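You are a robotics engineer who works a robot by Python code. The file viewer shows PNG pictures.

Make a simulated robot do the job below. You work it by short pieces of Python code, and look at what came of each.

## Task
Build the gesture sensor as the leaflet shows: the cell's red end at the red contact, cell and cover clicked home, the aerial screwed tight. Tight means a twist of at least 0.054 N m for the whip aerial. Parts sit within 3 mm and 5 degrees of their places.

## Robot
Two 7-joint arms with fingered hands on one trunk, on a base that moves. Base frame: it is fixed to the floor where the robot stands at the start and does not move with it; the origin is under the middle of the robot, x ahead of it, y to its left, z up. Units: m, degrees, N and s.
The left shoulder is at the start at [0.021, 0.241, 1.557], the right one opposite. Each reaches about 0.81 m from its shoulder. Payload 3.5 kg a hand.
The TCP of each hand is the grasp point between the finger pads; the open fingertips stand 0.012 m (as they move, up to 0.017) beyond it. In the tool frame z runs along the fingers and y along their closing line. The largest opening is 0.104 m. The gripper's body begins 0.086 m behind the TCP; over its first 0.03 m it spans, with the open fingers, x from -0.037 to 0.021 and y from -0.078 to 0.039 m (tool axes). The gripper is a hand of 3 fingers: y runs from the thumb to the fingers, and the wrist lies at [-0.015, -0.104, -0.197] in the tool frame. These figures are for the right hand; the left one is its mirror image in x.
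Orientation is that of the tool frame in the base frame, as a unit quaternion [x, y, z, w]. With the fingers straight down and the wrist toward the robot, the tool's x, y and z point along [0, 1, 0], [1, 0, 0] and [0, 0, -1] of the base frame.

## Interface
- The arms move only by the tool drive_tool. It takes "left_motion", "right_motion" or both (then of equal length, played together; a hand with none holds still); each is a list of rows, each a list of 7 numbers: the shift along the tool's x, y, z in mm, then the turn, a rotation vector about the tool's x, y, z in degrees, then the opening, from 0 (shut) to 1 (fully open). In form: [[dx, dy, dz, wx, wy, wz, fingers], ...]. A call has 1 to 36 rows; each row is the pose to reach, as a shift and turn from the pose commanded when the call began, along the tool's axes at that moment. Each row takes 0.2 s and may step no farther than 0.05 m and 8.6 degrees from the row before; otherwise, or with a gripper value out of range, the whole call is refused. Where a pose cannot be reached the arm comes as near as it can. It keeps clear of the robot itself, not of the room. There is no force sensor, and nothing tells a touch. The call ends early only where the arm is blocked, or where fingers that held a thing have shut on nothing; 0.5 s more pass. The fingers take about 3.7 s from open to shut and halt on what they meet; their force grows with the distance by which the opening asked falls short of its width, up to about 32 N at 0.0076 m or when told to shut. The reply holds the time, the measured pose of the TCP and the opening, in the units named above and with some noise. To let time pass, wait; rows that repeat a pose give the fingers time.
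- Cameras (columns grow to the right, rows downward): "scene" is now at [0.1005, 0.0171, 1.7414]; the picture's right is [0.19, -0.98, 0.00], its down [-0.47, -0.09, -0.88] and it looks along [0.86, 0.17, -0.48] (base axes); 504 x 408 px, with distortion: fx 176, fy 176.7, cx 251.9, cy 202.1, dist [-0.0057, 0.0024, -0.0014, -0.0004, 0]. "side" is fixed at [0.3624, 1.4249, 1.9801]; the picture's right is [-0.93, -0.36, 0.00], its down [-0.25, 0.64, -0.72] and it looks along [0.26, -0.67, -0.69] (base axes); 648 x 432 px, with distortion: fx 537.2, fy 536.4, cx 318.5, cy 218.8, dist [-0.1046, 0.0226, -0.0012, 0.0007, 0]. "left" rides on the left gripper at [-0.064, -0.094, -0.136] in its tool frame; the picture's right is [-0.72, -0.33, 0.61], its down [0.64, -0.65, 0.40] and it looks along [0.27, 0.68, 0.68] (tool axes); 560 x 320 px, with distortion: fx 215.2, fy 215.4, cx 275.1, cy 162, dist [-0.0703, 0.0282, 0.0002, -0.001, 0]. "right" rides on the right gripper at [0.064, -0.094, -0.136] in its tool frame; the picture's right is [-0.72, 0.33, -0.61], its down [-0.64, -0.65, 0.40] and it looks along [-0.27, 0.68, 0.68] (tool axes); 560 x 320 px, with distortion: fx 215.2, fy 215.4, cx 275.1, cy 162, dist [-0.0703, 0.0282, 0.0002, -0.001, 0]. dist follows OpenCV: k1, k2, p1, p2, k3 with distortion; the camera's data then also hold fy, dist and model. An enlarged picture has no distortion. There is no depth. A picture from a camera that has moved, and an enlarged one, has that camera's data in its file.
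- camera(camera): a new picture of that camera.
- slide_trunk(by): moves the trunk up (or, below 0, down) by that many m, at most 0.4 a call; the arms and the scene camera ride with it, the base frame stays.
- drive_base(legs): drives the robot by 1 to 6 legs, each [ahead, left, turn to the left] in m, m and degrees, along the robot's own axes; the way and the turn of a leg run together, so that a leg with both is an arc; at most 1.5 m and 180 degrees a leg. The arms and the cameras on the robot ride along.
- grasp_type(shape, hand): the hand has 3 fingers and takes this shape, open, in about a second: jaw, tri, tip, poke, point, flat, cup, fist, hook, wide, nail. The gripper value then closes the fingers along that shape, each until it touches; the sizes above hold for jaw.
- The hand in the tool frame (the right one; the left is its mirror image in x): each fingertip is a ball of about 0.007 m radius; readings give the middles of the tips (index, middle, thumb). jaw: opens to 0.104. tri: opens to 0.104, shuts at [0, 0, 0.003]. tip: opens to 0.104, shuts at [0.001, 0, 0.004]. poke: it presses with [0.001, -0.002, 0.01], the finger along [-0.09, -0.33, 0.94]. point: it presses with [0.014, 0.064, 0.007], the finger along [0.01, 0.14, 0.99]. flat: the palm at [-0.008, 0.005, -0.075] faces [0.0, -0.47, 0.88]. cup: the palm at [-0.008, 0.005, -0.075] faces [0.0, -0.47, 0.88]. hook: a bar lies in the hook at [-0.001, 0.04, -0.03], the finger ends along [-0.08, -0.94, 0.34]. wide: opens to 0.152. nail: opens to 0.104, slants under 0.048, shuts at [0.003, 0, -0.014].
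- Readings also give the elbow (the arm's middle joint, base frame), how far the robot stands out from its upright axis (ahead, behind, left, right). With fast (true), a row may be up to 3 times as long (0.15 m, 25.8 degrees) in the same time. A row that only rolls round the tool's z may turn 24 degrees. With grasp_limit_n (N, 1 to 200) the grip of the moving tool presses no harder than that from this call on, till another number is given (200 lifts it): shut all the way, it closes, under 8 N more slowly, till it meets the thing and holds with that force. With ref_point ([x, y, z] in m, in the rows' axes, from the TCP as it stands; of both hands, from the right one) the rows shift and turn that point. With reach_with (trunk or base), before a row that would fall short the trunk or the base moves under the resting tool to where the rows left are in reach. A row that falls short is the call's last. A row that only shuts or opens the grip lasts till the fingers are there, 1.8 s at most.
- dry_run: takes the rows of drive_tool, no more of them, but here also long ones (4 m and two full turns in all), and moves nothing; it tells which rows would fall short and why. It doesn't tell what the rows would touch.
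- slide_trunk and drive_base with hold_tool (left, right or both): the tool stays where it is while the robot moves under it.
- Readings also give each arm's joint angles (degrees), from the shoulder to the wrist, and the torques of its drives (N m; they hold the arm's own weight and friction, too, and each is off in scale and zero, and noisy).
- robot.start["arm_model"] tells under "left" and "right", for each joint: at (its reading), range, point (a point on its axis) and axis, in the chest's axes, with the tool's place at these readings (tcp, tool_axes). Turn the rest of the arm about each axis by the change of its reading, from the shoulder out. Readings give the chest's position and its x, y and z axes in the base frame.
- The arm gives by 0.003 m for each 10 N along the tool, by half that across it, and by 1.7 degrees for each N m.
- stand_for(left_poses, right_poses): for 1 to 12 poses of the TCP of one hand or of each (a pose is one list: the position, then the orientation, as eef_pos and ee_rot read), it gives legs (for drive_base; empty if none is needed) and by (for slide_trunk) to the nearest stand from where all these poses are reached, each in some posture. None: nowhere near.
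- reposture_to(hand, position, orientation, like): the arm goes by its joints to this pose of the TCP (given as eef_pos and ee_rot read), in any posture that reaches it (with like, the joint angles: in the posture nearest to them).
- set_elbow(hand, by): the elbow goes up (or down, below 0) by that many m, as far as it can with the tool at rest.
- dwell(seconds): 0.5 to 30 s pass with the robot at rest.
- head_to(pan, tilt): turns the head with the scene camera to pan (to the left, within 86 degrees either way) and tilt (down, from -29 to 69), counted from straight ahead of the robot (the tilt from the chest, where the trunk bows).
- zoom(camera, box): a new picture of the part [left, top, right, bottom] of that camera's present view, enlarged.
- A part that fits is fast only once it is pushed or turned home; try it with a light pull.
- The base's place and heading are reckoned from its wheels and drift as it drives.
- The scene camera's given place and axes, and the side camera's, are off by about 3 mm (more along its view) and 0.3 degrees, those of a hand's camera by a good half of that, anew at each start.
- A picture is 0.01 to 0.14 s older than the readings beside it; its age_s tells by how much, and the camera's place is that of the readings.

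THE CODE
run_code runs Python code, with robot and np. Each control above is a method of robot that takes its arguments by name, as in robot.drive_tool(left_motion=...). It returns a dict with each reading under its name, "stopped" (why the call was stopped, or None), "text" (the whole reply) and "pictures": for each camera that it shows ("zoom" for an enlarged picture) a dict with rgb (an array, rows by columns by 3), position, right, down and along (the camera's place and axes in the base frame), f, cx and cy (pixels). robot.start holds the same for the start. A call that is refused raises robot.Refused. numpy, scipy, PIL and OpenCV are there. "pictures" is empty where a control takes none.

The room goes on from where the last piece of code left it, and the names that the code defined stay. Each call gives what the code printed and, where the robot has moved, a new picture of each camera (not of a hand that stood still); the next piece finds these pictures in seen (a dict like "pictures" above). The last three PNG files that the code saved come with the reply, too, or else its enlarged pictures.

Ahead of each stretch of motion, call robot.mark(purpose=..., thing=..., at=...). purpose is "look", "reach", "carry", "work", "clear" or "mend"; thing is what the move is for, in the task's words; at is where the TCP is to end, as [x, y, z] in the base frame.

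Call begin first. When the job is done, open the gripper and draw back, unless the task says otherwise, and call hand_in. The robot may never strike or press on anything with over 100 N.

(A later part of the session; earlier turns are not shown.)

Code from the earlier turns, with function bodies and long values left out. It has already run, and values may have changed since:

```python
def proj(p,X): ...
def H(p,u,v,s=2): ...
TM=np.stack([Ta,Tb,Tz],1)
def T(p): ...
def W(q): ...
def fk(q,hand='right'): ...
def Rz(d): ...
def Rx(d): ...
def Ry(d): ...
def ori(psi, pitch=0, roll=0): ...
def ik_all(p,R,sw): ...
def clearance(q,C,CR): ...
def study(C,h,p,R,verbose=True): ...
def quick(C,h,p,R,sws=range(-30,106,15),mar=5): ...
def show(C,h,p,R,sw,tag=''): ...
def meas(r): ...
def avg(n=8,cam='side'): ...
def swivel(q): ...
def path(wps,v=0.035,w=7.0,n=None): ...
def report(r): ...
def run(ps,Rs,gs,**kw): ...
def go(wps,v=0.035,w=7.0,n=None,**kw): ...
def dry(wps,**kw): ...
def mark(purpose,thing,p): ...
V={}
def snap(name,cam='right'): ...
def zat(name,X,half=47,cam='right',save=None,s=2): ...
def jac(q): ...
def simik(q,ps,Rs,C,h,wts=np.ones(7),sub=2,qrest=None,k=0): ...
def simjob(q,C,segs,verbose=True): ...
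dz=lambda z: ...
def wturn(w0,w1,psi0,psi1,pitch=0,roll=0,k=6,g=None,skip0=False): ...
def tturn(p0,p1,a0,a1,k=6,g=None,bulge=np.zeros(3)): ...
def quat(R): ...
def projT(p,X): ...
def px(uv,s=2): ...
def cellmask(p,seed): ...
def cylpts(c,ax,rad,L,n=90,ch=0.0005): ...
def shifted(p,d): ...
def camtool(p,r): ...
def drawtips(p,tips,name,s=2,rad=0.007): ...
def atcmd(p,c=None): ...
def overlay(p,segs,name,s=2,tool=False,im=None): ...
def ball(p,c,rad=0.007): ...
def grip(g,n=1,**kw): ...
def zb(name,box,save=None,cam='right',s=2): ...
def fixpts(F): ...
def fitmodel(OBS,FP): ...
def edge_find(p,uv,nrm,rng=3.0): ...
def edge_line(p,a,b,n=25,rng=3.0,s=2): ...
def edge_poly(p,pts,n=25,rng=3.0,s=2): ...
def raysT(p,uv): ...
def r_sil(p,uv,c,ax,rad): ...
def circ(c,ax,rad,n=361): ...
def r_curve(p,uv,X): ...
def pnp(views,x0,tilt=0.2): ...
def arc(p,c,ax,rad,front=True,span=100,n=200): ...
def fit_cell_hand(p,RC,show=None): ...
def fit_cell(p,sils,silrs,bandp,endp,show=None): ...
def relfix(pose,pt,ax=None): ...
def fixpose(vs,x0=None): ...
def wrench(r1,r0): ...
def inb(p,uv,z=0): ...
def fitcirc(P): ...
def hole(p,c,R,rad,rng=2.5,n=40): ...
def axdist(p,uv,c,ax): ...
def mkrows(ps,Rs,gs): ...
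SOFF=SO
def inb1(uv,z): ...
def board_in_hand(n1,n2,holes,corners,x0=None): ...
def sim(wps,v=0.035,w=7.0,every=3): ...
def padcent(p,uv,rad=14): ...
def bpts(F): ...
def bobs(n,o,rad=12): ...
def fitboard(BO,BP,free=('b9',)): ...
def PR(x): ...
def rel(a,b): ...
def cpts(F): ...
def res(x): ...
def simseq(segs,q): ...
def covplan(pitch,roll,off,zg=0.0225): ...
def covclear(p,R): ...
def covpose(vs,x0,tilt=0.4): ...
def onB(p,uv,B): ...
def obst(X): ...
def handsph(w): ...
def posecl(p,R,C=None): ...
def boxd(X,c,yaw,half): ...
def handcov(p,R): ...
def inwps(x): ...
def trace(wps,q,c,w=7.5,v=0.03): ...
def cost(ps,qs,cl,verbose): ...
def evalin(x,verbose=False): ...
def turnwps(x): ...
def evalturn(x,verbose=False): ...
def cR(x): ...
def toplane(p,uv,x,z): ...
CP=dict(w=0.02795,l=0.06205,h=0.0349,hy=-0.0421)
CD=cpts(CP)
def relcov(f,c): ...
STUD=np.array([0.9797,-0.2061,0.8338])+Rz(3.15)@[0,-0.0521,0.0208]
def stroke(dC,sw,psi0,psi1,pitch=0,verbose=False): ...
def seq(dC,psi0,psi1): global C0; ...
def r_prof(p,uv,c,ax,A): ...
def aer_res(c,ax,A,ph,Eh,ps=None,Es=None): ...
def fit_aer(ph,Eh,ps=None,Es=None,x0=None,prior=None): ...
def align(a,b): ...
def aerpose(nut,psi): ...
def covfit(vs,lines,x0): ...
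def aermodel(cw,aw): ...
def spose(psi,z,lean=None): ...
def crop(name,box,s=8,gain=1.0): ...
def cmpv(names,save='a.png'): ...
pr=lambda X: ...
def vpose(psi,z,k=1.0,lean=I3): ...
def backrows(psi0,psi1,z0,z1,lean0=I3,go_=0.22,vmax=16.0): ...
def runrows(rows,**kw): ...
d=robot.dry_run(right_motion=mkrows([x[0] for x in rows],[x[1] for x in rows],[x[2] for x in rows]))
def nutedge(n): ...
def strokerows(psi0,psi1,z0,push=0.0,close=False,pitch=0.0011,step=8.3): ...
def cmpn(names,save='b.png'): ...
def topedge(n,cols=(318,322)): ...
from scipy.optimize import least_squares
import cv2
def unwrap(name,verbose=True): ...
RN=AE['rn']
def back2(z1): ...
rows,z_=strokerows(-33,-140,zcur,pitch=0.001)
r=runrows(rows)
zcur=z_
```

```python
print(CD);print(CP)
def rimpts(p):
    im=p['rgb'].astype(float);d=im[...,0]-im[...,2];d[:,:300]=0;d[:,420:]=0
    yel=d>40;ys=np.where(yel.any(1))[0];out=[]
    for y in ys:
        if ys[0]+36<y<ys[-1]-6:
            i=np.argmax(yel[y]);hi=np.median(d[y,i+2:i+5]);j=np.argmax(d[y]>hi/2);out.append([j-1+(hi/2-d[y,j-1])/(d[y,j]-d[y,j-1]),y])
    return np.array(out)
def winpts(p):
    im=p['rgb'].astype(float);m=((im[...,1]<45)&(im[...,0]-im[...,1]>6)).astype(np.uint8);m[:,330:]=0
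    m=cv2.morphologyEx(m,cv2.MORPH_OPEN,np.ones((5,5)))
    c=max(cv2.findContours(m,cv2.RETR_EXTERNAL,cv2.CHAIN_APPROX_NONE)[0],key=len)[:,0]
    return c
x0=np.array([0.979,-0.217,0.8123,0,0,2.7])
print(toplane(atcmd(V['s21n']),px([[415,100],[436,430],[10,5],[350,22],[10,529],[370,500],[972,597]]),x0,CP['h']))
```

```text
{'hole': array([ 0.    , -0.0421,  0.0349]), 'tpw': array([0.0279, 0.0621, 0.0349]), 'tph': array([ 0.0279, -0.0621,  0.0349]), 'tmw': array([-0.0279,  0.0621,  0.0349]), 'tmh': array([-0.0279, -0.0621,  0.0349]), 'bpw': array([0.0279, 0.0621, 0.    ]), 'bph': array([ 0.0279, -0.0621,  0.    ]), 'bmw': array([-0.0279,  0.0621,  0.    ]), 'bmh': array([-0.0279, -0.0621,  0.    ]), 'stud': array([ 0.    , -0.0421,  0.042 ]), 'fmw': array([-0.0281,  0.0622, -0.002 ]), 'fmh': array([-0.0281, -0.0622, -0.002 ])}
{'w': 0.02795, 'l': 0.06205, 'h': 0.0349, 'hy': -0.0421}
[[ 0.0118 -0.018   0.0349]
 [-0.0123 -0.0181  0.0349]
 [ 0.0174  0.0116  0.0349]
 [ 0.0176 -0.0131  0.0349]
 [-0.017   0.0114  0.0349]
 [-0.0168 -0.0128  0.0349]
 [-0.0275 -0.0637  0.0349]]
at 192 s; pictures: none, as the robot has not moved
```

```python
import io,contextlib
def nutgap(name,lines,corner):
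    p=atcmd(V[name])
    with contextlib.redirect_stdout(io.StringIO()):
        x=covfit([(p,corner)],[(p,k,a,b) for k,a,b in lines],x0)
    L=rimpts(p)
    def res(y):
        Q=toplane(p,L,x,CP['h']+y[0]/1000);return (np.linalg.norm(Q[:,:2]-CD['hole'][:2],axis=1)-RN)*1000
    s=least_squares(res,[1.0]);print(name,np.round(x,4),'gap mm %.2f'%s.x[0],'rms %.2f'%np.std(s.fun))
nutgap('s21n',[('yh',[416,100],[438,420]),('xp',[10,6],[350,22]),('xm',[10,529],[370,501])],{'tmh':[973,598]})
nutgap('s18n',[('yh',[411,105],[431,420]),('xp',[10,9],[340,27]),('xm',[10,528],[365,501])],{'tmh':[963,600]})
nutgap('s15n',[('yh',[410,105],[430,420]),('xp',[10,8],[340,26]),('xm',[10,527],[365,500])],{'tmh':[962,599]})
nutgap('s7n',[('yh',[386,195],[462,480]),('xp',[10,177],[290,124])],{'tmh':[997,535]})
```

```text
s21n [ 0.9793 -0.2183  0.8129  0.3673 -0.2256  2.9797] gap mm 1.14 rms 0.09
s18n [ 0.9795 -0.2185  0.8121  0.3716 -0.233   2.8155] gap mm 1.59 rms 0.08
s15n [ 0.9796 -0.2184  0.8124  0.4241 -0.2693  2.8412] gap mm 2.03 rms 0.07
s7n [ 0.9791 -0.2189  0.8111  0.0376  0.0113  2.8755] gap mm 2.68 rms 0.18
at 192 s; pictures: none, as the robot has not moved
```

```python
rows=back2(zcur+0.0005)
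mark('reach','aerial',rows[-1][0])
r=runrows(rows);zcur+=0.0005
zb('s23n',[190,190,284,244]);zat('n23',STUD+dz(0.045)-SOFF,half=36,cam='side')
print('nut edge',round(nutedge('n23'),2))
if not r['stopped'] and abs(nutedge('n23')-nutedge('n22'))<0.6:
    rows,z_=strokerows(30,-33,zcur,push=0.0006,close=True,pitch=0.001)
    mark('work','aerial',vpose(-140,z_)[0])
    r=runrows(rows,grasp_limit_n=11);zcur=z_
    zb('s24n',[190,190,284,244],'a.png')
    zat('n24',STUD+dz(0.045)-SOFF,half=36,cam='side',save='c.png')
    cmpn(['s23n','s24n'])
    for n in ['s23n','s24n']: unwrap(n)
    print(topedge('n18'),topedge('n21'),topedge('n24'))
```

```text
t 196.6 stopped None | cmd [ 0.9782 -0.2594  0.8765] err mm [-0.2  2.1  0.1] rot err [-0.25 -0.24  0.09] w 0.0235
  q [-34.9, 38.2, 26.7, 65.5, 96.2, -31.3, -62.4] sw 82 elbow [ 0.6686 -0.2846  1.2362] chest [0.4606 0.1113 1.4369]
  tau [0.51, 8.41, 3.28, 1.18, 0.51, 0.12, -0.17] tips [[0.0088, 0.0192, 0.0041], [-0.009, 0.0185, 0.0035], [0.0001, -0.0184, 0.0031]]
nut edge 314.1
t 200.2 stopped None | cmd [ 0.9797 -0.2577  0.8758] err mm [0.5 2.4 0.5] rot err [-0.2  -0.16  0.03] w 0.0081
  q [-15.9, 8.3, 48.7, 84.7, -0.7, -46.7, 31.7] sw 28 elbow [ 0.6185 -0.1535  1.1484] chest [0.4613 0.1103 1.4367]
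  tau [1.47, 6.1, 1.08, 4.04, -0.06, 0.28, -0.13] tips [[0.0095, 0.0062, 0.0029], [-0.009, 0.01, 0.0041], [0.0002, -0.0099, 0.0023]]
s23n [ 981.29 -257.5    11.82] rms 0.57 view az 175.5 [(-57.75, -15.8), (-32.0, -22.9), (-7.25, -12.3), (5.75, -6.0), (19.5, -1.9)]
s24n [ 980.27 -256.9    11.71] rms 0.51 view az 112.5 [(-56.75, -14.9), (-31.0, -24.1), (-6.25, -13.1), (6.5, -8.5)]
[135.71 135.3  134.78 134.64] [137.06 136.42 135.88 135.73] [138.2  137.6  137.21 137.03]
at 200 s; pictures: scene, right, side, a.png, c.png, b.png
```

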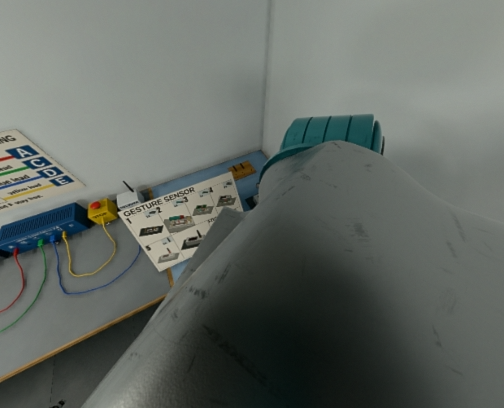

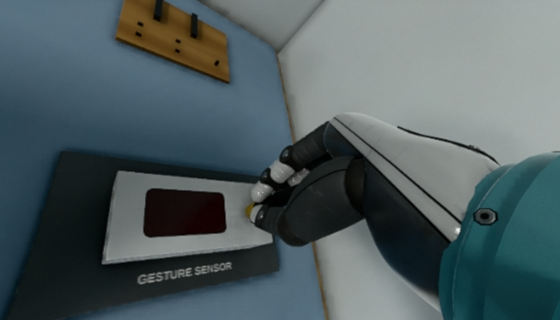

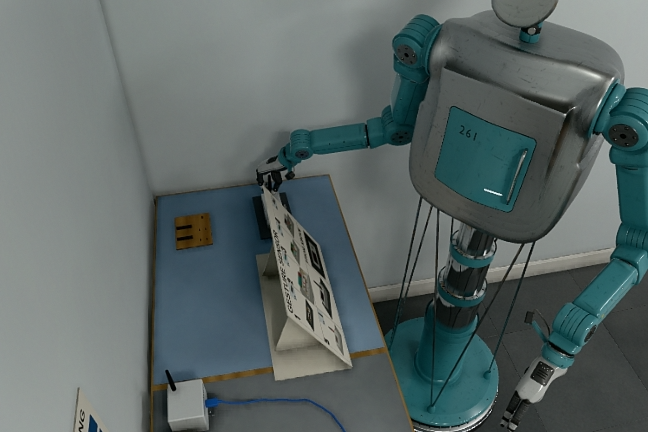

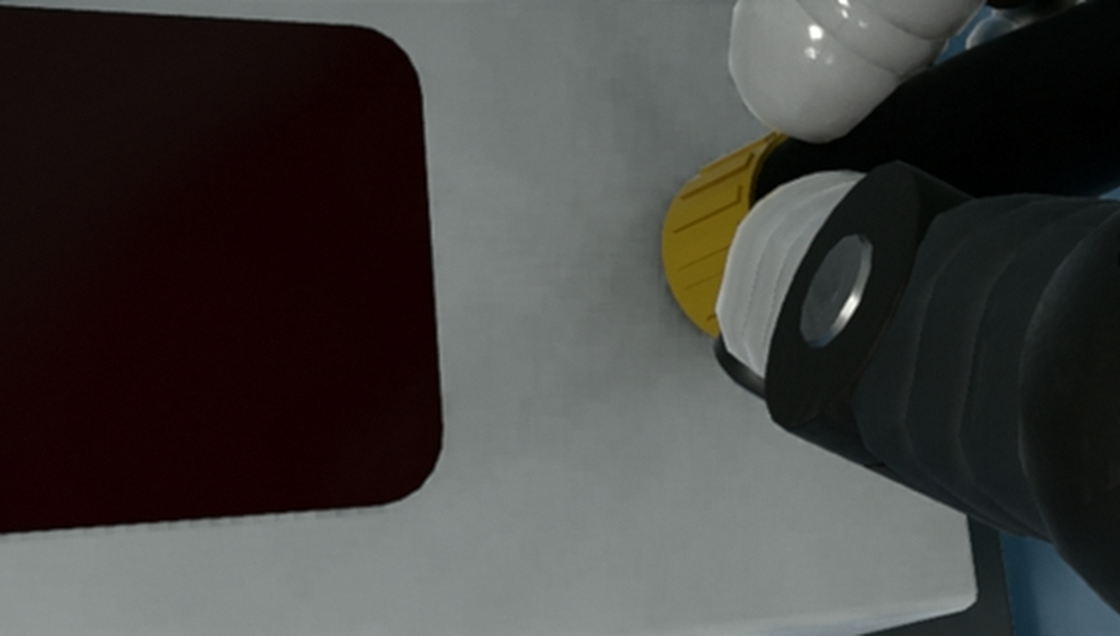

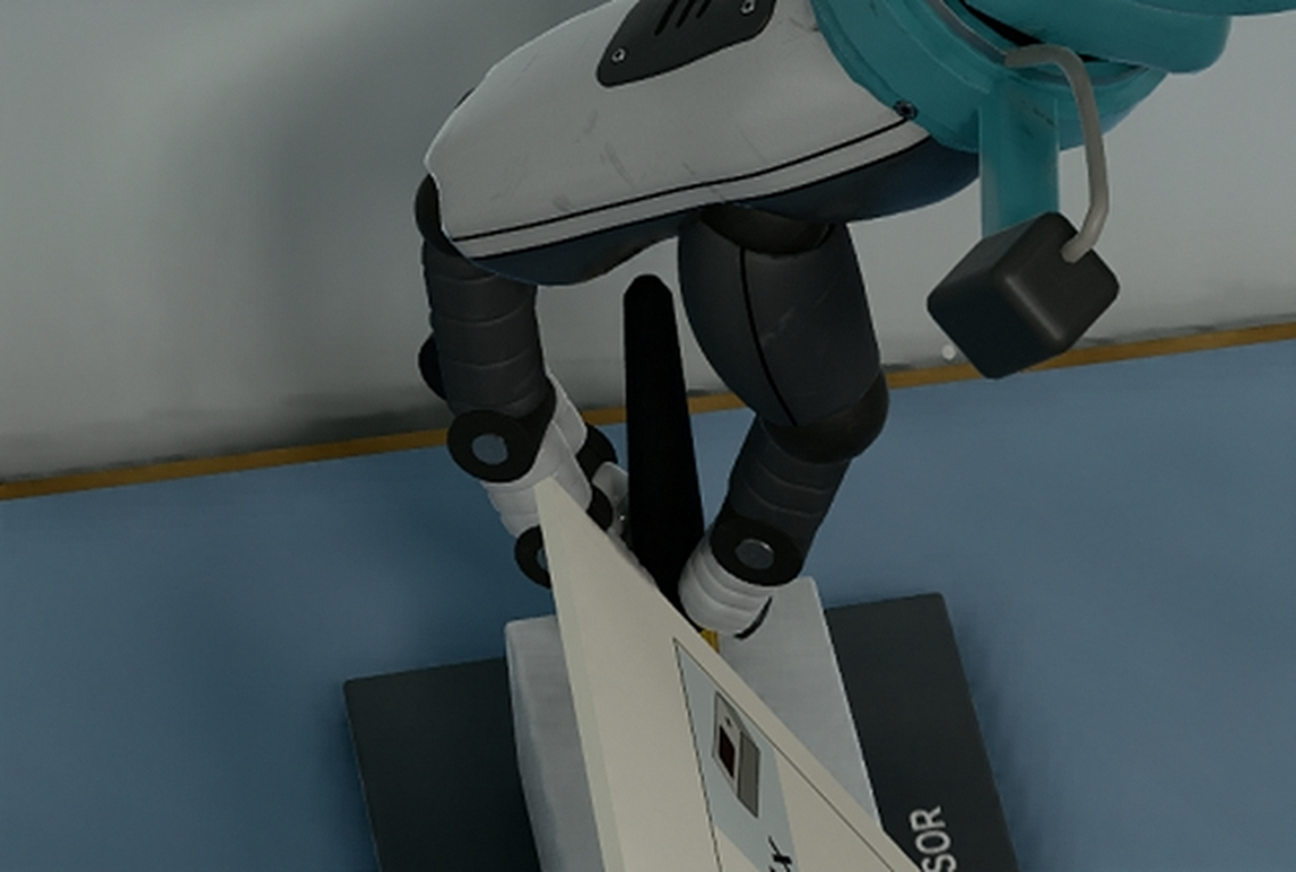

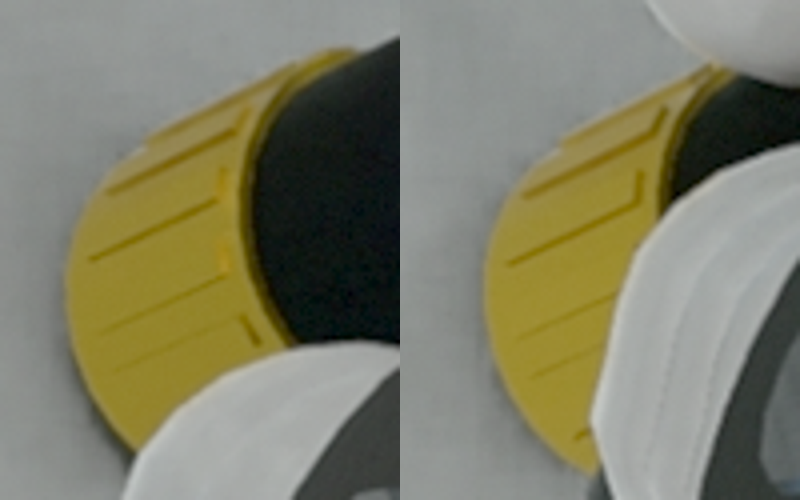

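```python
rows,z_=strokerows(-33,-140,zcur,pitch=0.001)
r=runrows(rows);zcur=z_
zb('s25n',[190,190,284,244],'a.png')
zat('n25',STUD+dz(0.045)-SOFF,half=36,cam='side',save='c.png')
cmpn(['s23n','s24n','s25n'])
for n in ['s24n','s25n']: unwrap(n)
print([round(nutedge(n),2) for n in ('n13','n16','n19','n22','n25')])
```

```text
t 203.5 stopped None | cmd [ 0.9824 -0.2598  0.8755] err mm [1.5 2.1 1.2] rot err [-0.4  -0.11  0.05] w 0.0066
  q [29.1, 22.6, 73.6, 36.3, -56.1, -85.9, 123.4] sw -29 elbow [ 0.8223 -0.0835  1.2041] chest [0.4618 0.1094 1.4376]
  tau [7.99, 6.65, -1.91, 2.4, 0.0, -1.0, -0.19] tips [[0.0095, 0.0062, 0.0029], [-0.0096, 0.0091, 0.0025], [0.0002, -0.0099, 0.0023]]
s24n [ 980.27 -256.9    11.71] rms 0.51 view az 112.5 [(-56.75, -14.9), (-31.0, -24.1), (-6.25, -13.1), (6.5, -8.5)]
s25n [ 980.49 -257.42   11.65] rms 0.61 view az 6.1 [(-58.5, -6.6), (-48.0, -1.7), (-32.75, -14.0), (-21.5, -4.7), (-8.0, -12.8), (5.0, -9.1)]
[np.float64(310.44), np.float64(311.75), np.float64(313.02), np.float64(314.03), np.float64(315.51)]
at 204 s; pictures: scene, right, side, a.png, c.png, b.png
```

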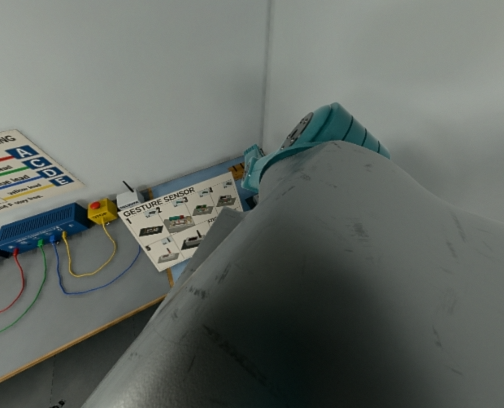

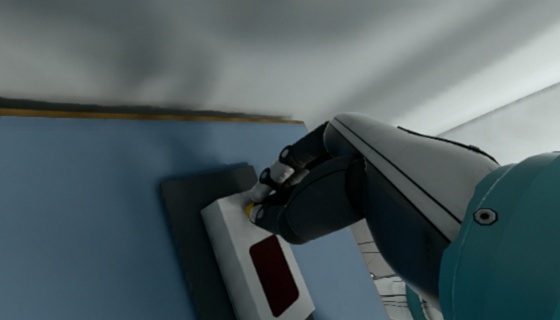

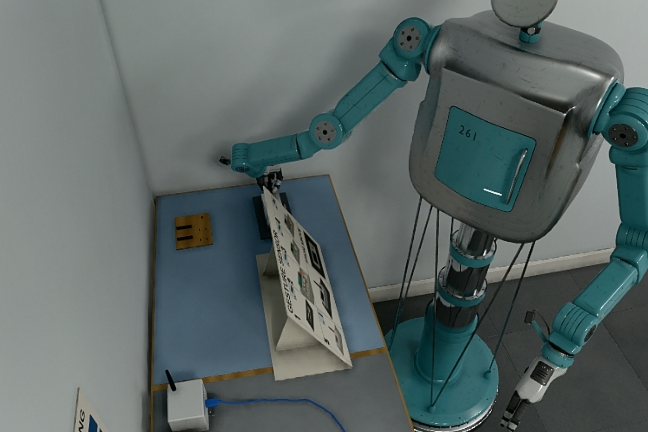

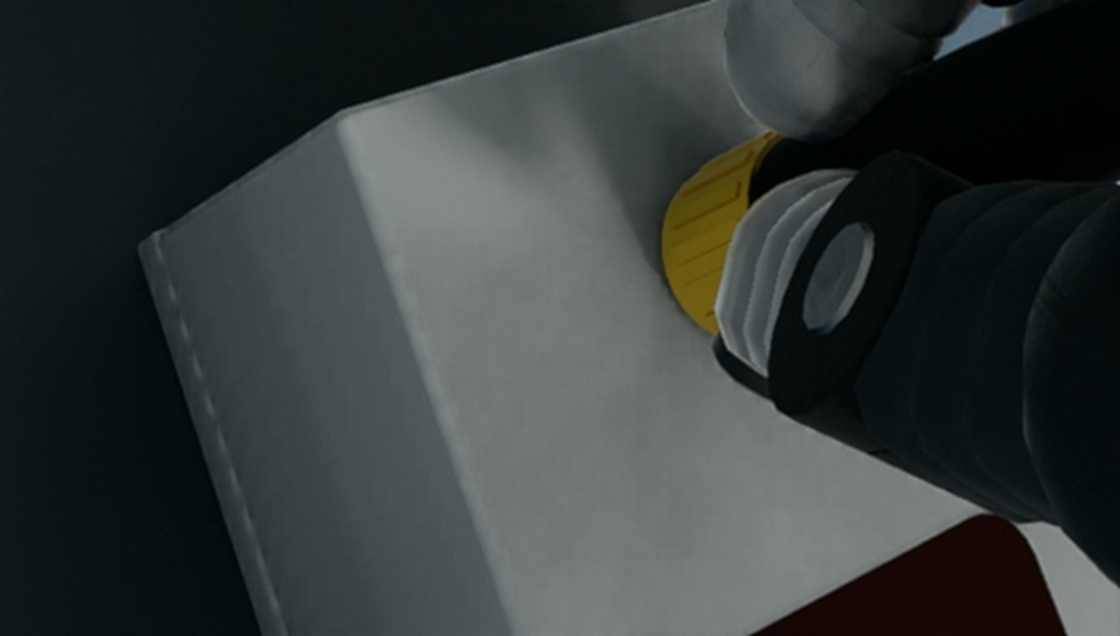

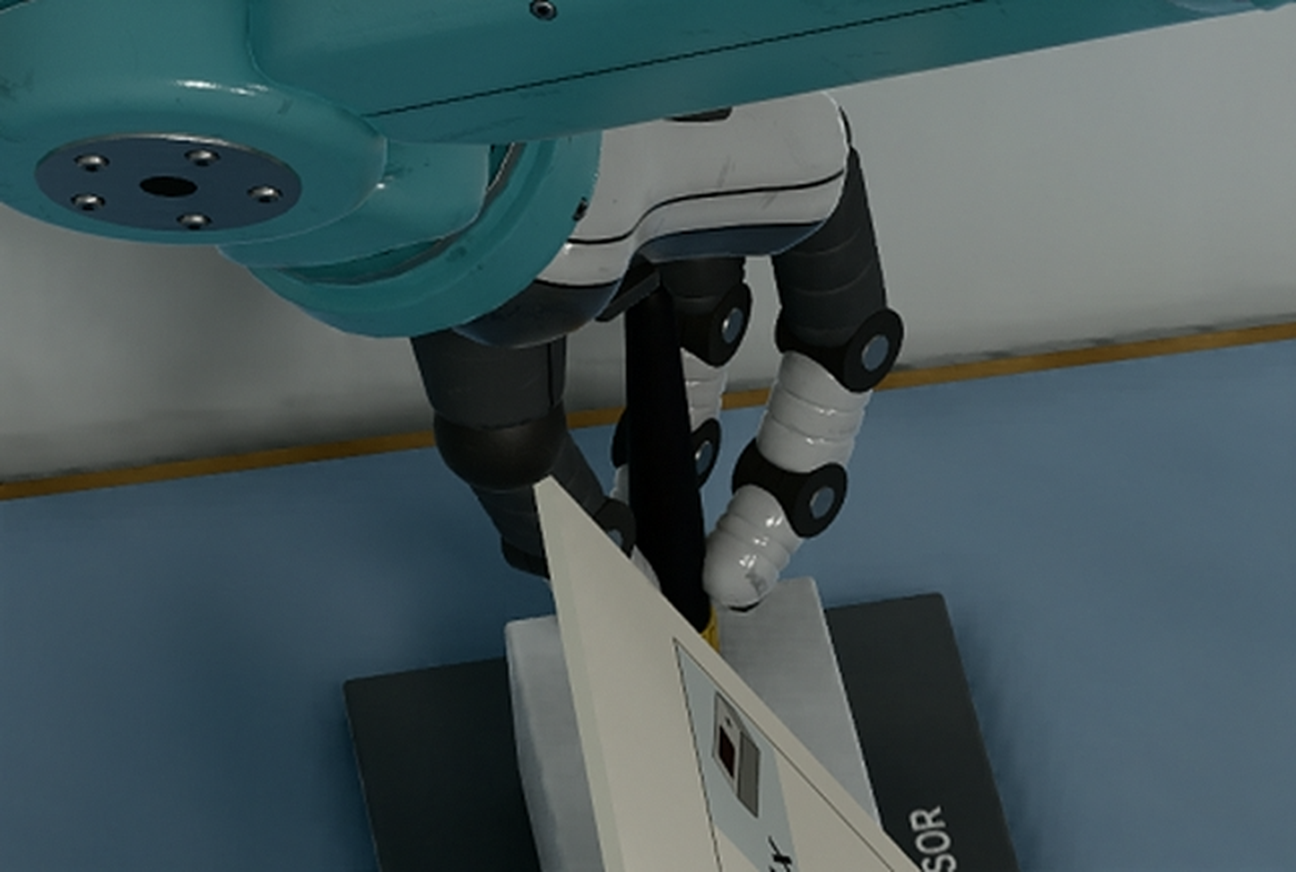

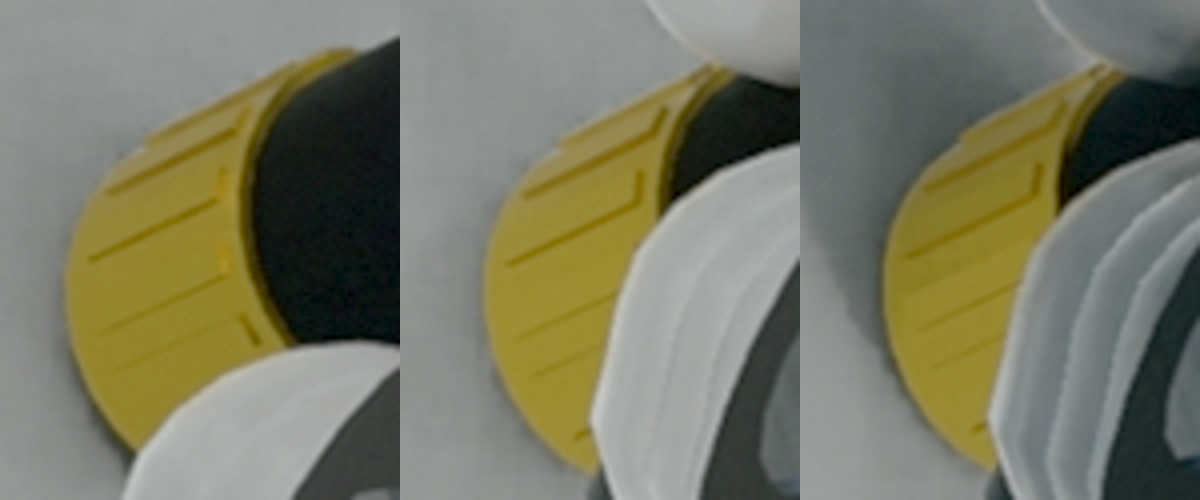

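```python
rows=back2(zcur+0.0005)
mark('reach','aerial',rows[-1][0])
r=runrows(rows);zcur+=0.0005
zb('s26n',[190,190,284,244]);zat('n26',STUD+dz(0.045)-SOFF,half=36,cam='side')
print('nut edge',round(nutedge('n26'),2))
if not r['stopped'] and abs(nutedge('n26')-nutedge('n25'))<0.8:
    rows,z_=strokerows(30,-33,zcur,push=0.0006,close=True,pitch=0.001)
    mark('work','aerial',vpose(-140,z_)[0])
    r=runrows(rows,grasp_limit_n=11);zcur=z_
    zb('s27n',[190,190,284,244],'a.png')
    zat('n27',STUD+dz(0.045)-SOFF,half=36,cam='side',save='c.png')
    cmpn(['s26n','s27n'])
    for n in ['s26n','s27n']: unwrap(n)
    print(topedge('n21'),topedge('n24'),topedge('n27'))
```

```text
t 207.9 stopped None | cmd [ 0.9782 -0.2594  0.876 ] err mm [-0.4  2.4 -0.7] rot err [-0.33 -0.16  0.09] w 0.0228
  q [-35.5, 38.9, 25.5, 65.7, 97.3, -30.2, -62.2] sw 84 elbow [ 0.6701 -0.2861  1.2401] chest [0.4597 0.1098 1.4375]
  tau [0.57, 9.34, 2.62, 0.96, 0.46, 0.24, -0.15] tips [[0.0094, 0.0175, 0.0043], [-0.0093, 0.0163, 0.0037], [0.0002, -0.017, 0.0034]]
nut edge 315.34
t 211.3 stopped None | cmd [ 0.9797 -0.2577  0.8752] err mm [0.3 1.8 1. ] rot err [ 0.05 -0.22 -0.13] w 0.0077
  q [-16.3, 8.5, 48.3, 84.6, -0.5, -46.4, 32.7] sw 29 elbow [ 0.6189 -0.1552  1.1495] chest [0.4599 0.1099 1.4375]
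  tau [0.83, 7.1, 2.49, 4.06, -0.41, 0.47, -0.23] tips [[0.0078, 0.0076, 0.0039], [-0.0091, 0.0111, 0.0031], [-0.0003, -0.01, 0.0012]]
s26n [ 981.52 -255.53   11.9 ] rms 0.47 view az 175.4 [(-72.0, -4.6), (-45.25, -26.8), (-20.5, -22.8), (4.0, -1.7), (16.75, -8.4)]
s27n [ 980.94 -256.83   11.73] rms 0.51 view az 112.9 [(-46.75, -20.8), (-22.0, -21.9), (2.5, -5.8), (7.0, -1.5), (10.75, -1.5)]
code103:5: RuntimeWarning: divide by zero encountered in scalar divide
  hi=np.median(c[:3]);i=np.argmax(c<hi/2);out.append(127+i-1+(c[i-1]-hi/2)/(c[i-1]-c[i]))
[137.06 136.42 135.88 135.73] [138.2  137.6  137.21 137.03] [  -inf 134.5  127.5  138.07]
at 211 s; pictures: scene, right, side, a.png, c.png, b.png
```

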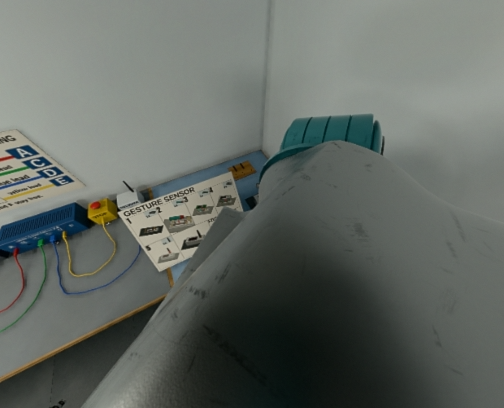

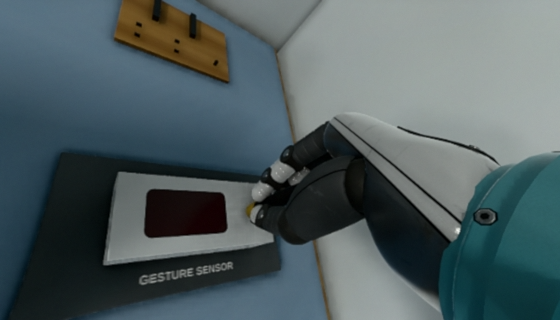

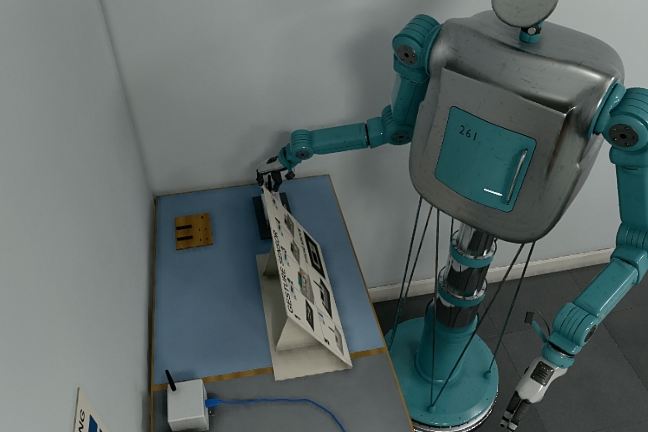

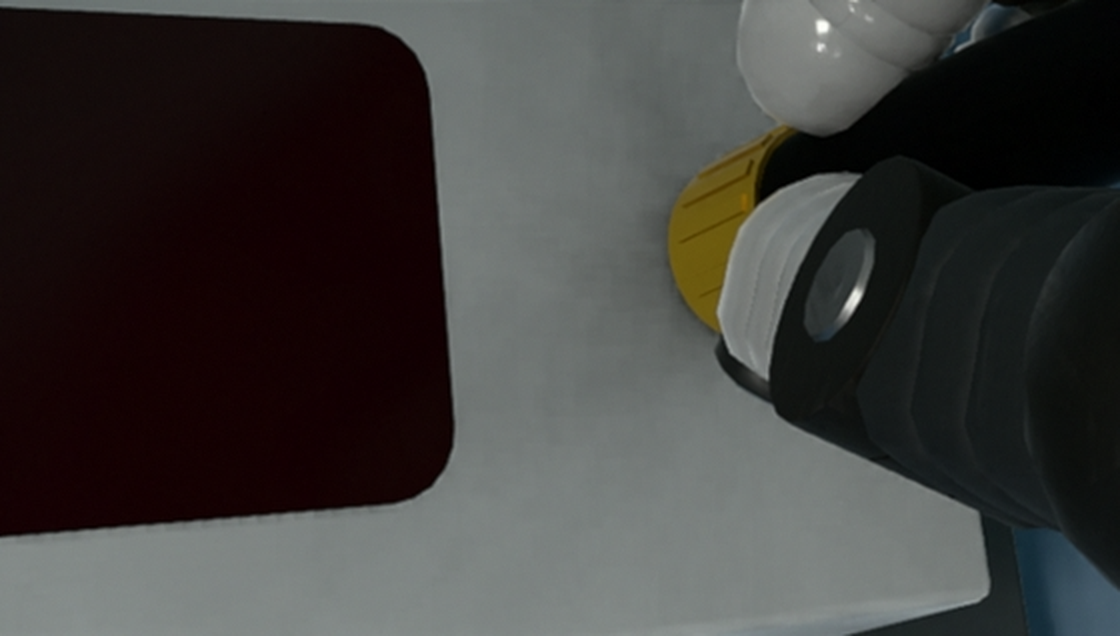

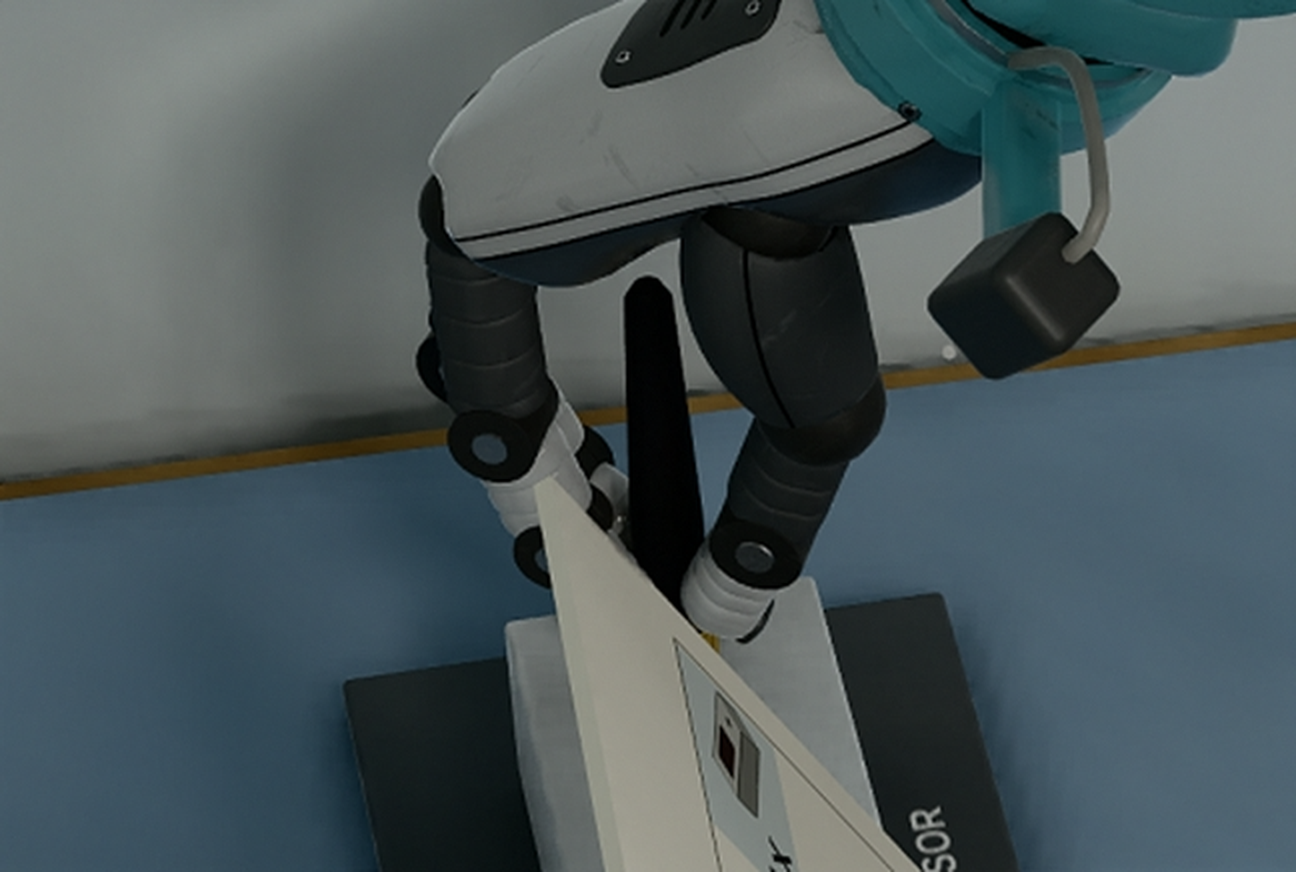

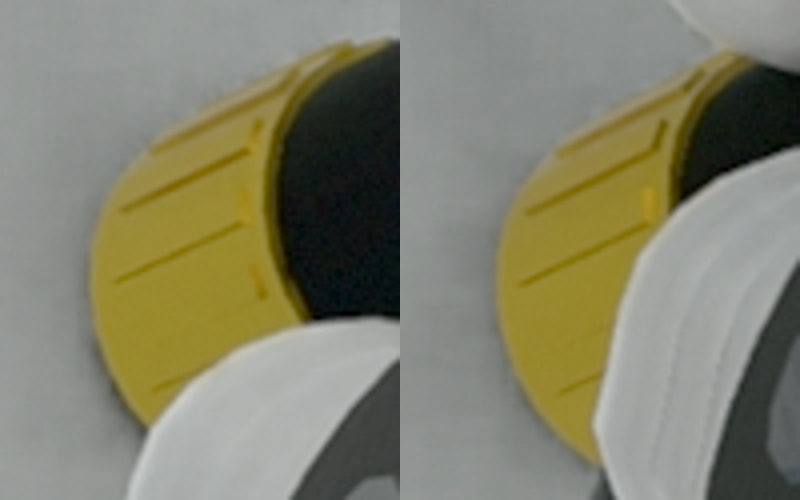

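```python
rows,z_=strokerows(-33,-112,zcur,pitch=0.001)
r=runrows(rows);zcur=z_
zb('s28n',[190,190,284,244],'a.png')
zat('n28',STUD+dz(0.045)-SOFF,half=36,cam='side',save='c.png')
cmpn(['s26n','s27n','s28n'])
for n in ['s27n','s28n']: unwrap(n)
print([round(nutedge(n),2) for n in ('n19','n22','n25','n26','n28')])
nutgap('s27n',[('yh',[430,105],[454,420]),('xp',[10,8],[350,24]),('xm',[10,536],[385,504])],{'tmh':[990,597]})
```

```text
t 214.0 stopped None | cmd [ 0.9822 -0.2588  0.875 ] err mm [0.8 2.5 0.3] rot err [-0.46 -0.15  0.1 ] w 0.0066
  q [20.2, 10.1, 67.1, 59.1, -52.6, -78.1, 97.5] sw -20 elbow [ 0.7649 -0.0516  1.1638] chest [0.4603 0.1098 1.4375]
  tau [6.28, 6.78, -1.25, 2.55, -0.72, -1.07, -0.08] tips [[0.0083, 0.004, 0.003], [-0.0089, 0.0118, 0.004], [-0.0002, -0.0089, 0.0016]]
s27n [ 980.94 -256.83   11.73] rms 0.51 view az 112.9 [(-46.75, -20.8), (-22.0, -21.9), (2.5, -5.8), (7.0, -1.5), (10.75, -1.5)]
s28n [ 980.3  -257.02   11.94] rms 0.46 view az 34.1 [(-70.0, -2.7), (-43.5, -18.0), (-32.75, -2.9), (-18.75, -23.8), (7.25, -1.6), (18.75, -18.5)]
[np.float64(313.02), np.float64(314.03), np.float64(315.51), np.float64(315.34), np.float64(316.34)]
s27n [ 0.9788 -0.219   0.8129  0.2052 -0.1237  3.2581] gap mm 0.20 rms 0.08
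at 214 s; pictures: scene, right, side, a.png, c.png, b.png
```

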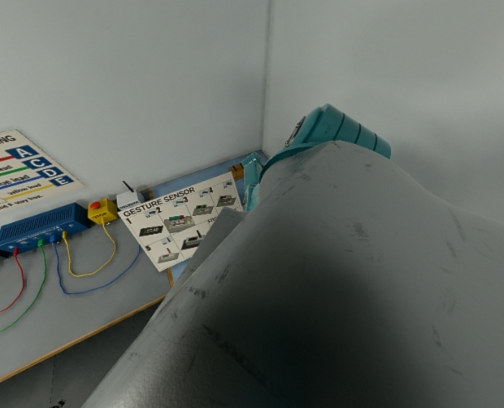

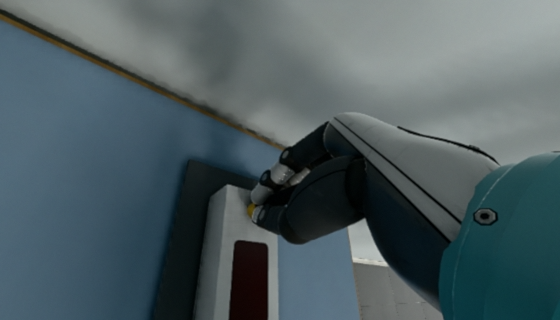

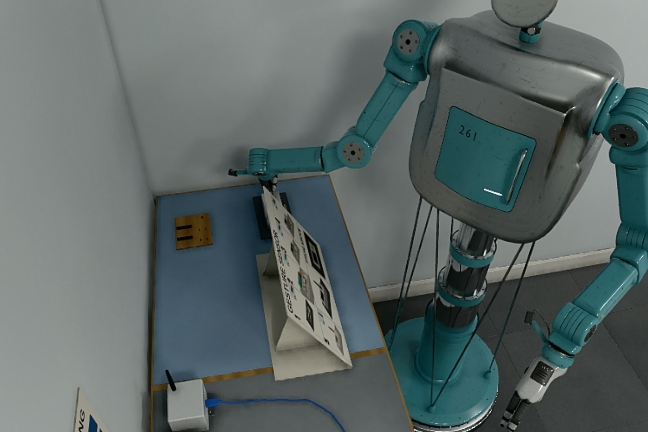

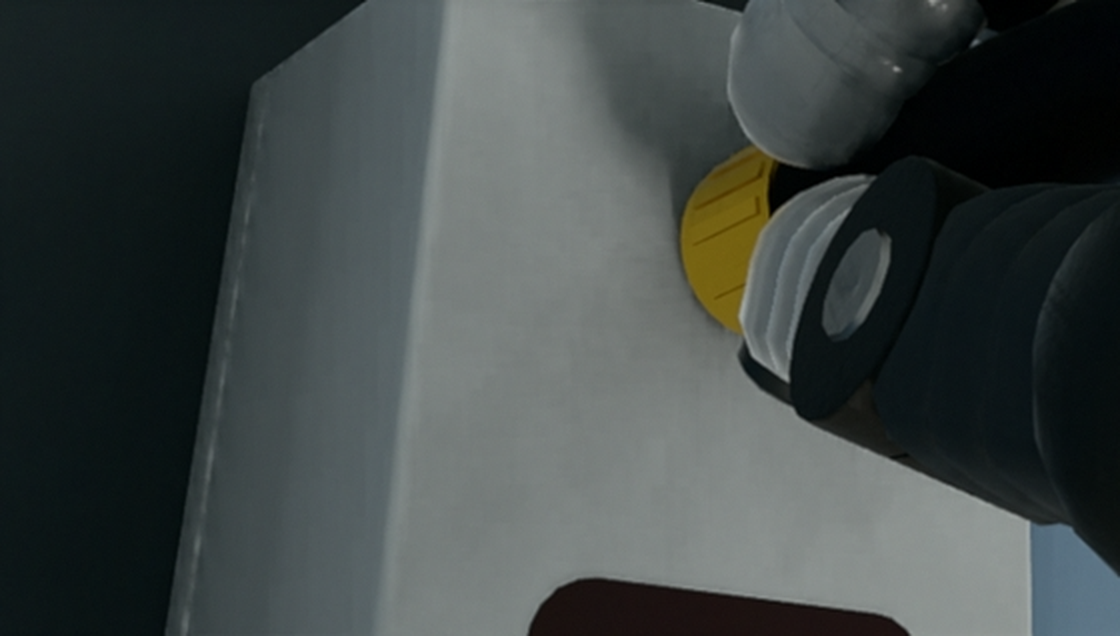

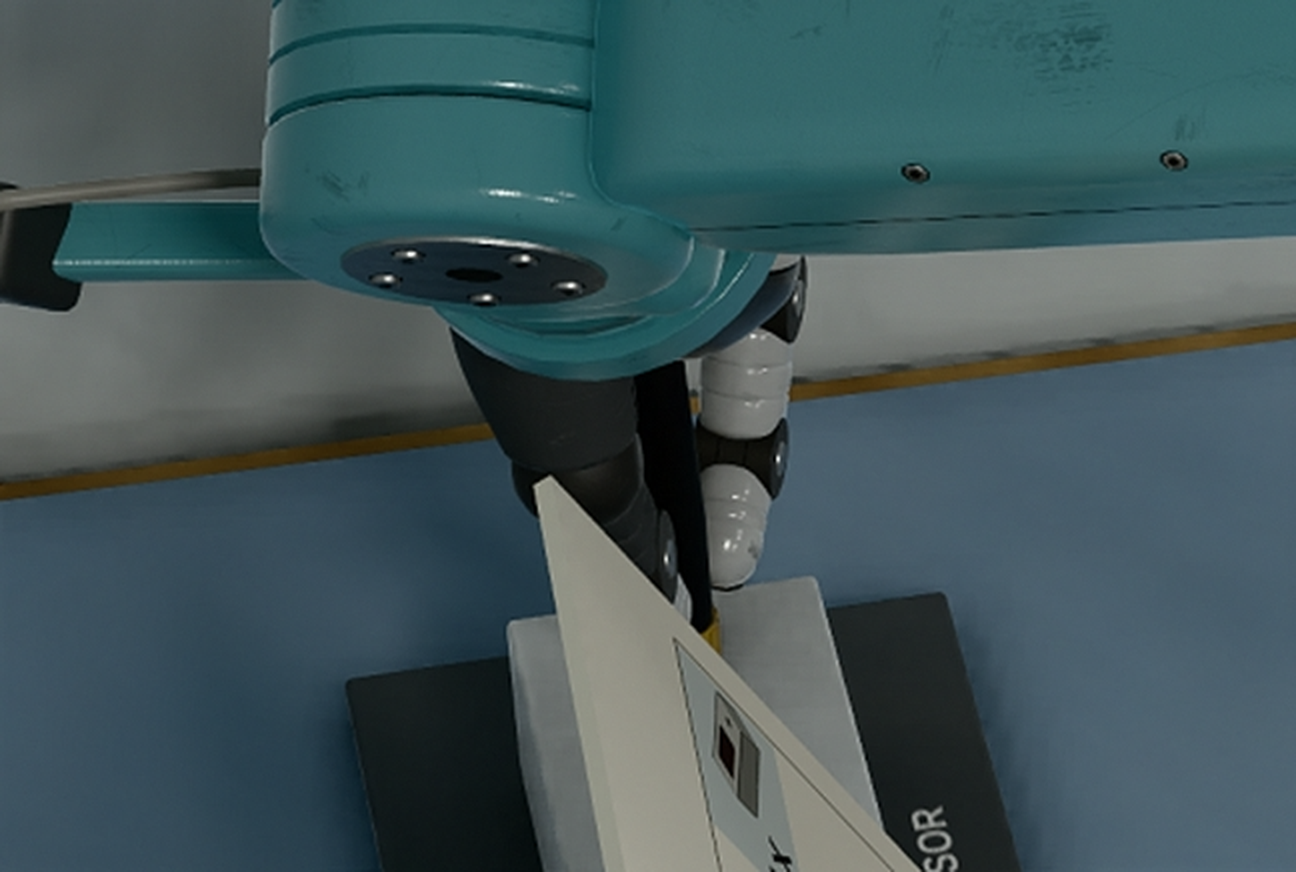

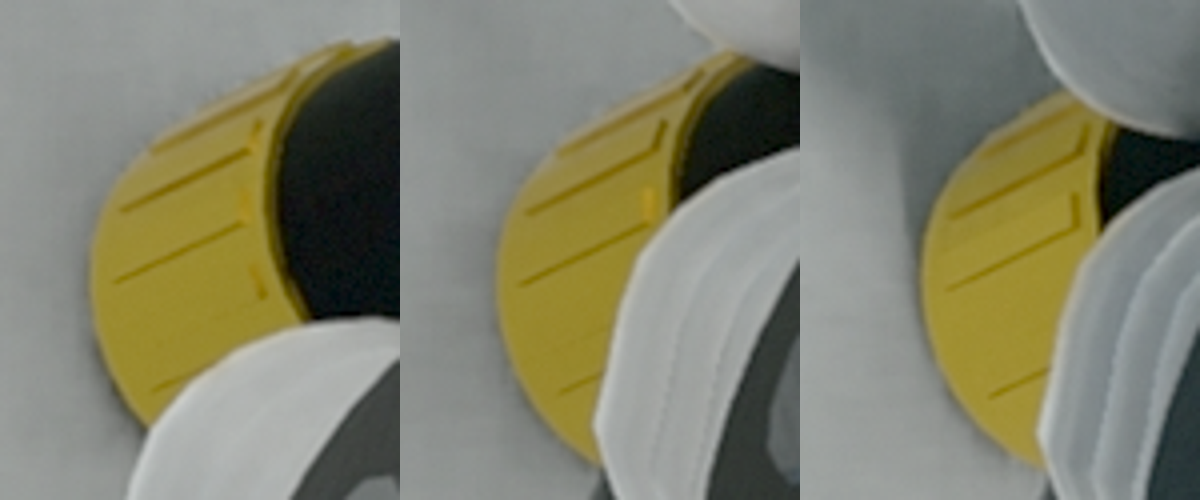

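```python
print(list(d.keys()))
def shift(n0,n1,box):
    a=cv2.cvtColor(V[n0]['rgb'],cv2.COLOR_RGB2GRAY).astype(np.float32)[box[1]:box[3],box[0]:box[2]]
    b=cv2.cvtColor(V[n1]['rgb'],cv2.COLOR_RGB2GRAY).astype(np.float32)[box[1]:box[3],box[0]:box[2]]
    M=np.eye(2,3,dtype=np.float32);cc,M=cv2.findTransformECC(a,b,M,cv2.MOTION_TRANSLATION,(3,100,1e-6),None,3);return np.round(M[:,2],2)
for n in ('n25','n27','n28'):
    print(n,shift('n',n,[160,325,200,365]),shift('n',n,[450,285,490,325]))
q=r['right_joint angles'];_,_,J=jac(q);CRr=TM.T@np.array(r['chest axes']).T
Jt=np.vstack([CRr@J[:3],CRr@J[3:]]);print(np.round(Jt,3))
w_=1/np.array([.5,.5,.25,.25,.08,.06,.04]);Cv=np.linalg.inv((Jt*w_)@(Jt*w_).T);print('sigma',np.sqrt(np.diag(Cv)))
zat('base28',np.array([0.979,-0.2,0.81])-SOFF,half=50,cam='side',save='c.png')
```

```text
['stopped', 'text', 'every row is in reach', 'right fingertips at the last pose, as now bent (base frame)', 'pictures']
n25 [-0.03 -0.03] [ 0.11 -0.07]
n27 [-0.08 -0.02] [ 0.06 -0.09]
n28 [ 1.03 -0.61] [ 1.29 -0.23]
[[ 0.431  0.276 -0.222  0.202  0.051  0.216  0.028]
 [ 0.36  -0.523 -0.125 -0.18   0.181 -0.05  -0.024]
 [ 0.146  0.354 -0.097  0.28  -0.102 -0.001  0.009]
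 [ 0.642 -0.724  0.362 -0.438  0.892 -0.177 -0.223]
 [-0.767 -0.606  0.074 -0.866 -0.386 -0.778 -0.564]
 [-0.    -0.331 -0.929 -0.24  -0.236  0.602 -0.795]]
sigma [2.5023 1.0742 1.6549 0.181  0.5289 0.2831]
at 214 s; pictures: c.png
```

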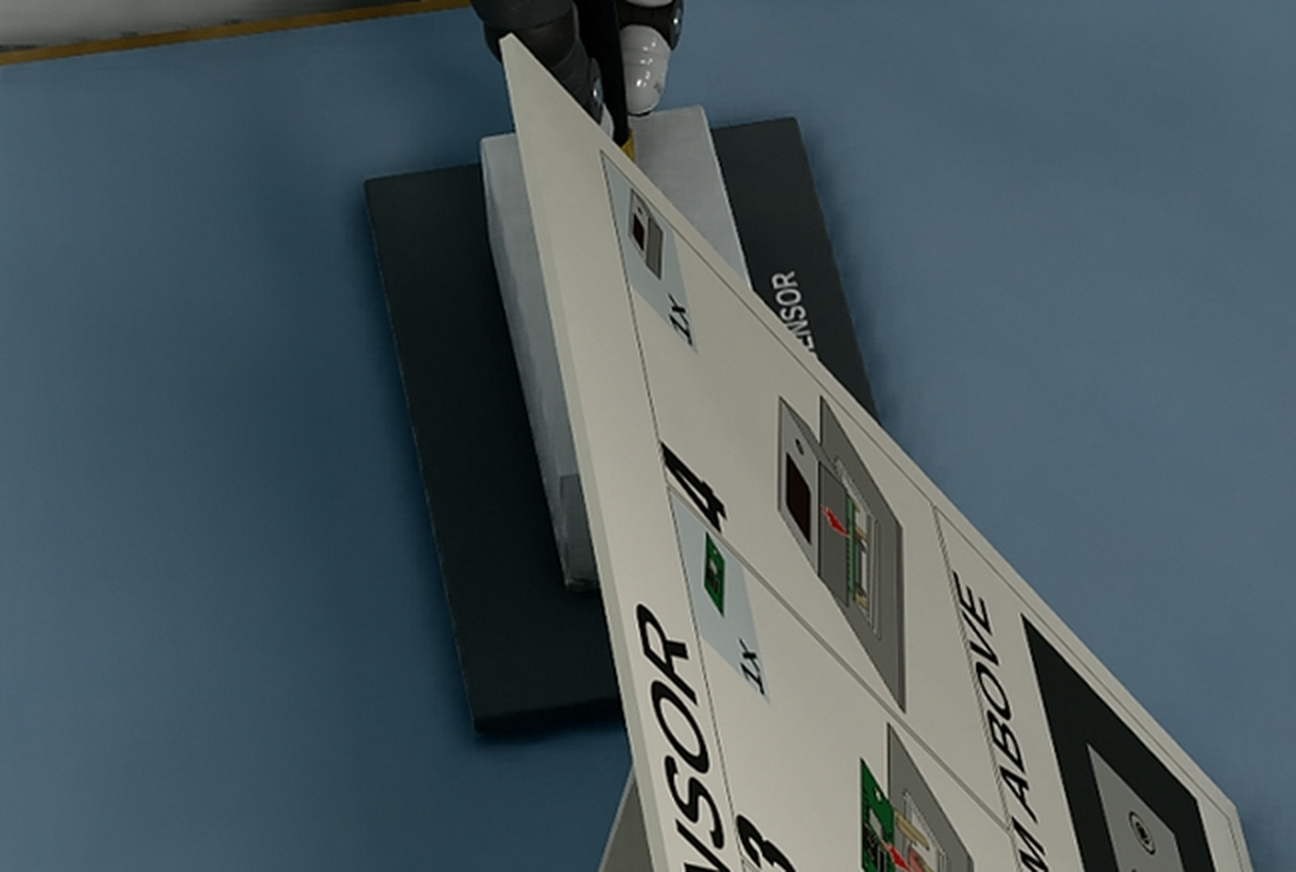

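```python
rows,z_=strokerows(-112,-123,zcur,close=True,pitch=0.0,step=3.5)
mark('work','aerial',rows[-1][0])
r=runrows(rows,grasp_limit_n=15);zcur=z_
zb('s29n',[190,190,284,244],'a.png');zb('s29',[110,110,300,270])
zat('n29',STUD+dz(0.045)-SOFF,half=36,cam='side',save='c.png')
zat('base29',np.array([0.979,-0.2,0.81])-SOFF,half=50,cam='side')
cmpn(['s27n','s28n','s29n'])
for n in ['s28n','s29n']: unwrap(n)
print([round(nutedge(n),2) for n in ('n26','n28','n29')])
print(shift('n','n29',[160,325,200,365]),shift('n','n29',[450,285,490,325]),shift('base28','base29',[220,345,260,385]))
```

```text
t 215.6 stopped None | cmd [ 0.9823 -0.2592  0.875 ] err mm [0.8 2.8 0.1] rot err [-0.45  0.15  0.08] w 0.0042
  q [23.9, 14.4, 69.3, 50.9, -54.7, -82.0, 107.4] sw -23 elbow [ 0.7857 -0.0619  1.1781] chest [0.4599 0.1101 1.4375]
  tau [6.77, 7.66, -2.05, 3.19, -0.83, -0.64, -0.07] tips [[0.0094, 0.0033, 0.0031], [-0.0089, 0.0118, 0.004], [-0.0007, -0.008, 0.0023]]
s28n [ 980.3  -257.02   11.94] rms 0.46 view az 34.1 [(-70.0, -2.7), (-43.5, -18.0), (-32.75, -2.9), (-18.75, -23.8), (7.25, -1.6), (18.75, -18.5)]
s29n [ 979.12 -257.47   11.87] rms 0.66 view az 23.3 [(-65.75, -4.2), (-38.25, -16.1), (-27.25, -3.2), (-13.25, -17.2), (-0.5, -3.8), (24.5, -22.9)]
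[np.float64(315.34), np.float64(316.34), np.float64(316.58)]
[ 3.92 -2.25] [ 4.63 -0.65] [-0.13 -0.99]
at 216 s; pictures: scene, right, side, a.png, c.png, b.png
```

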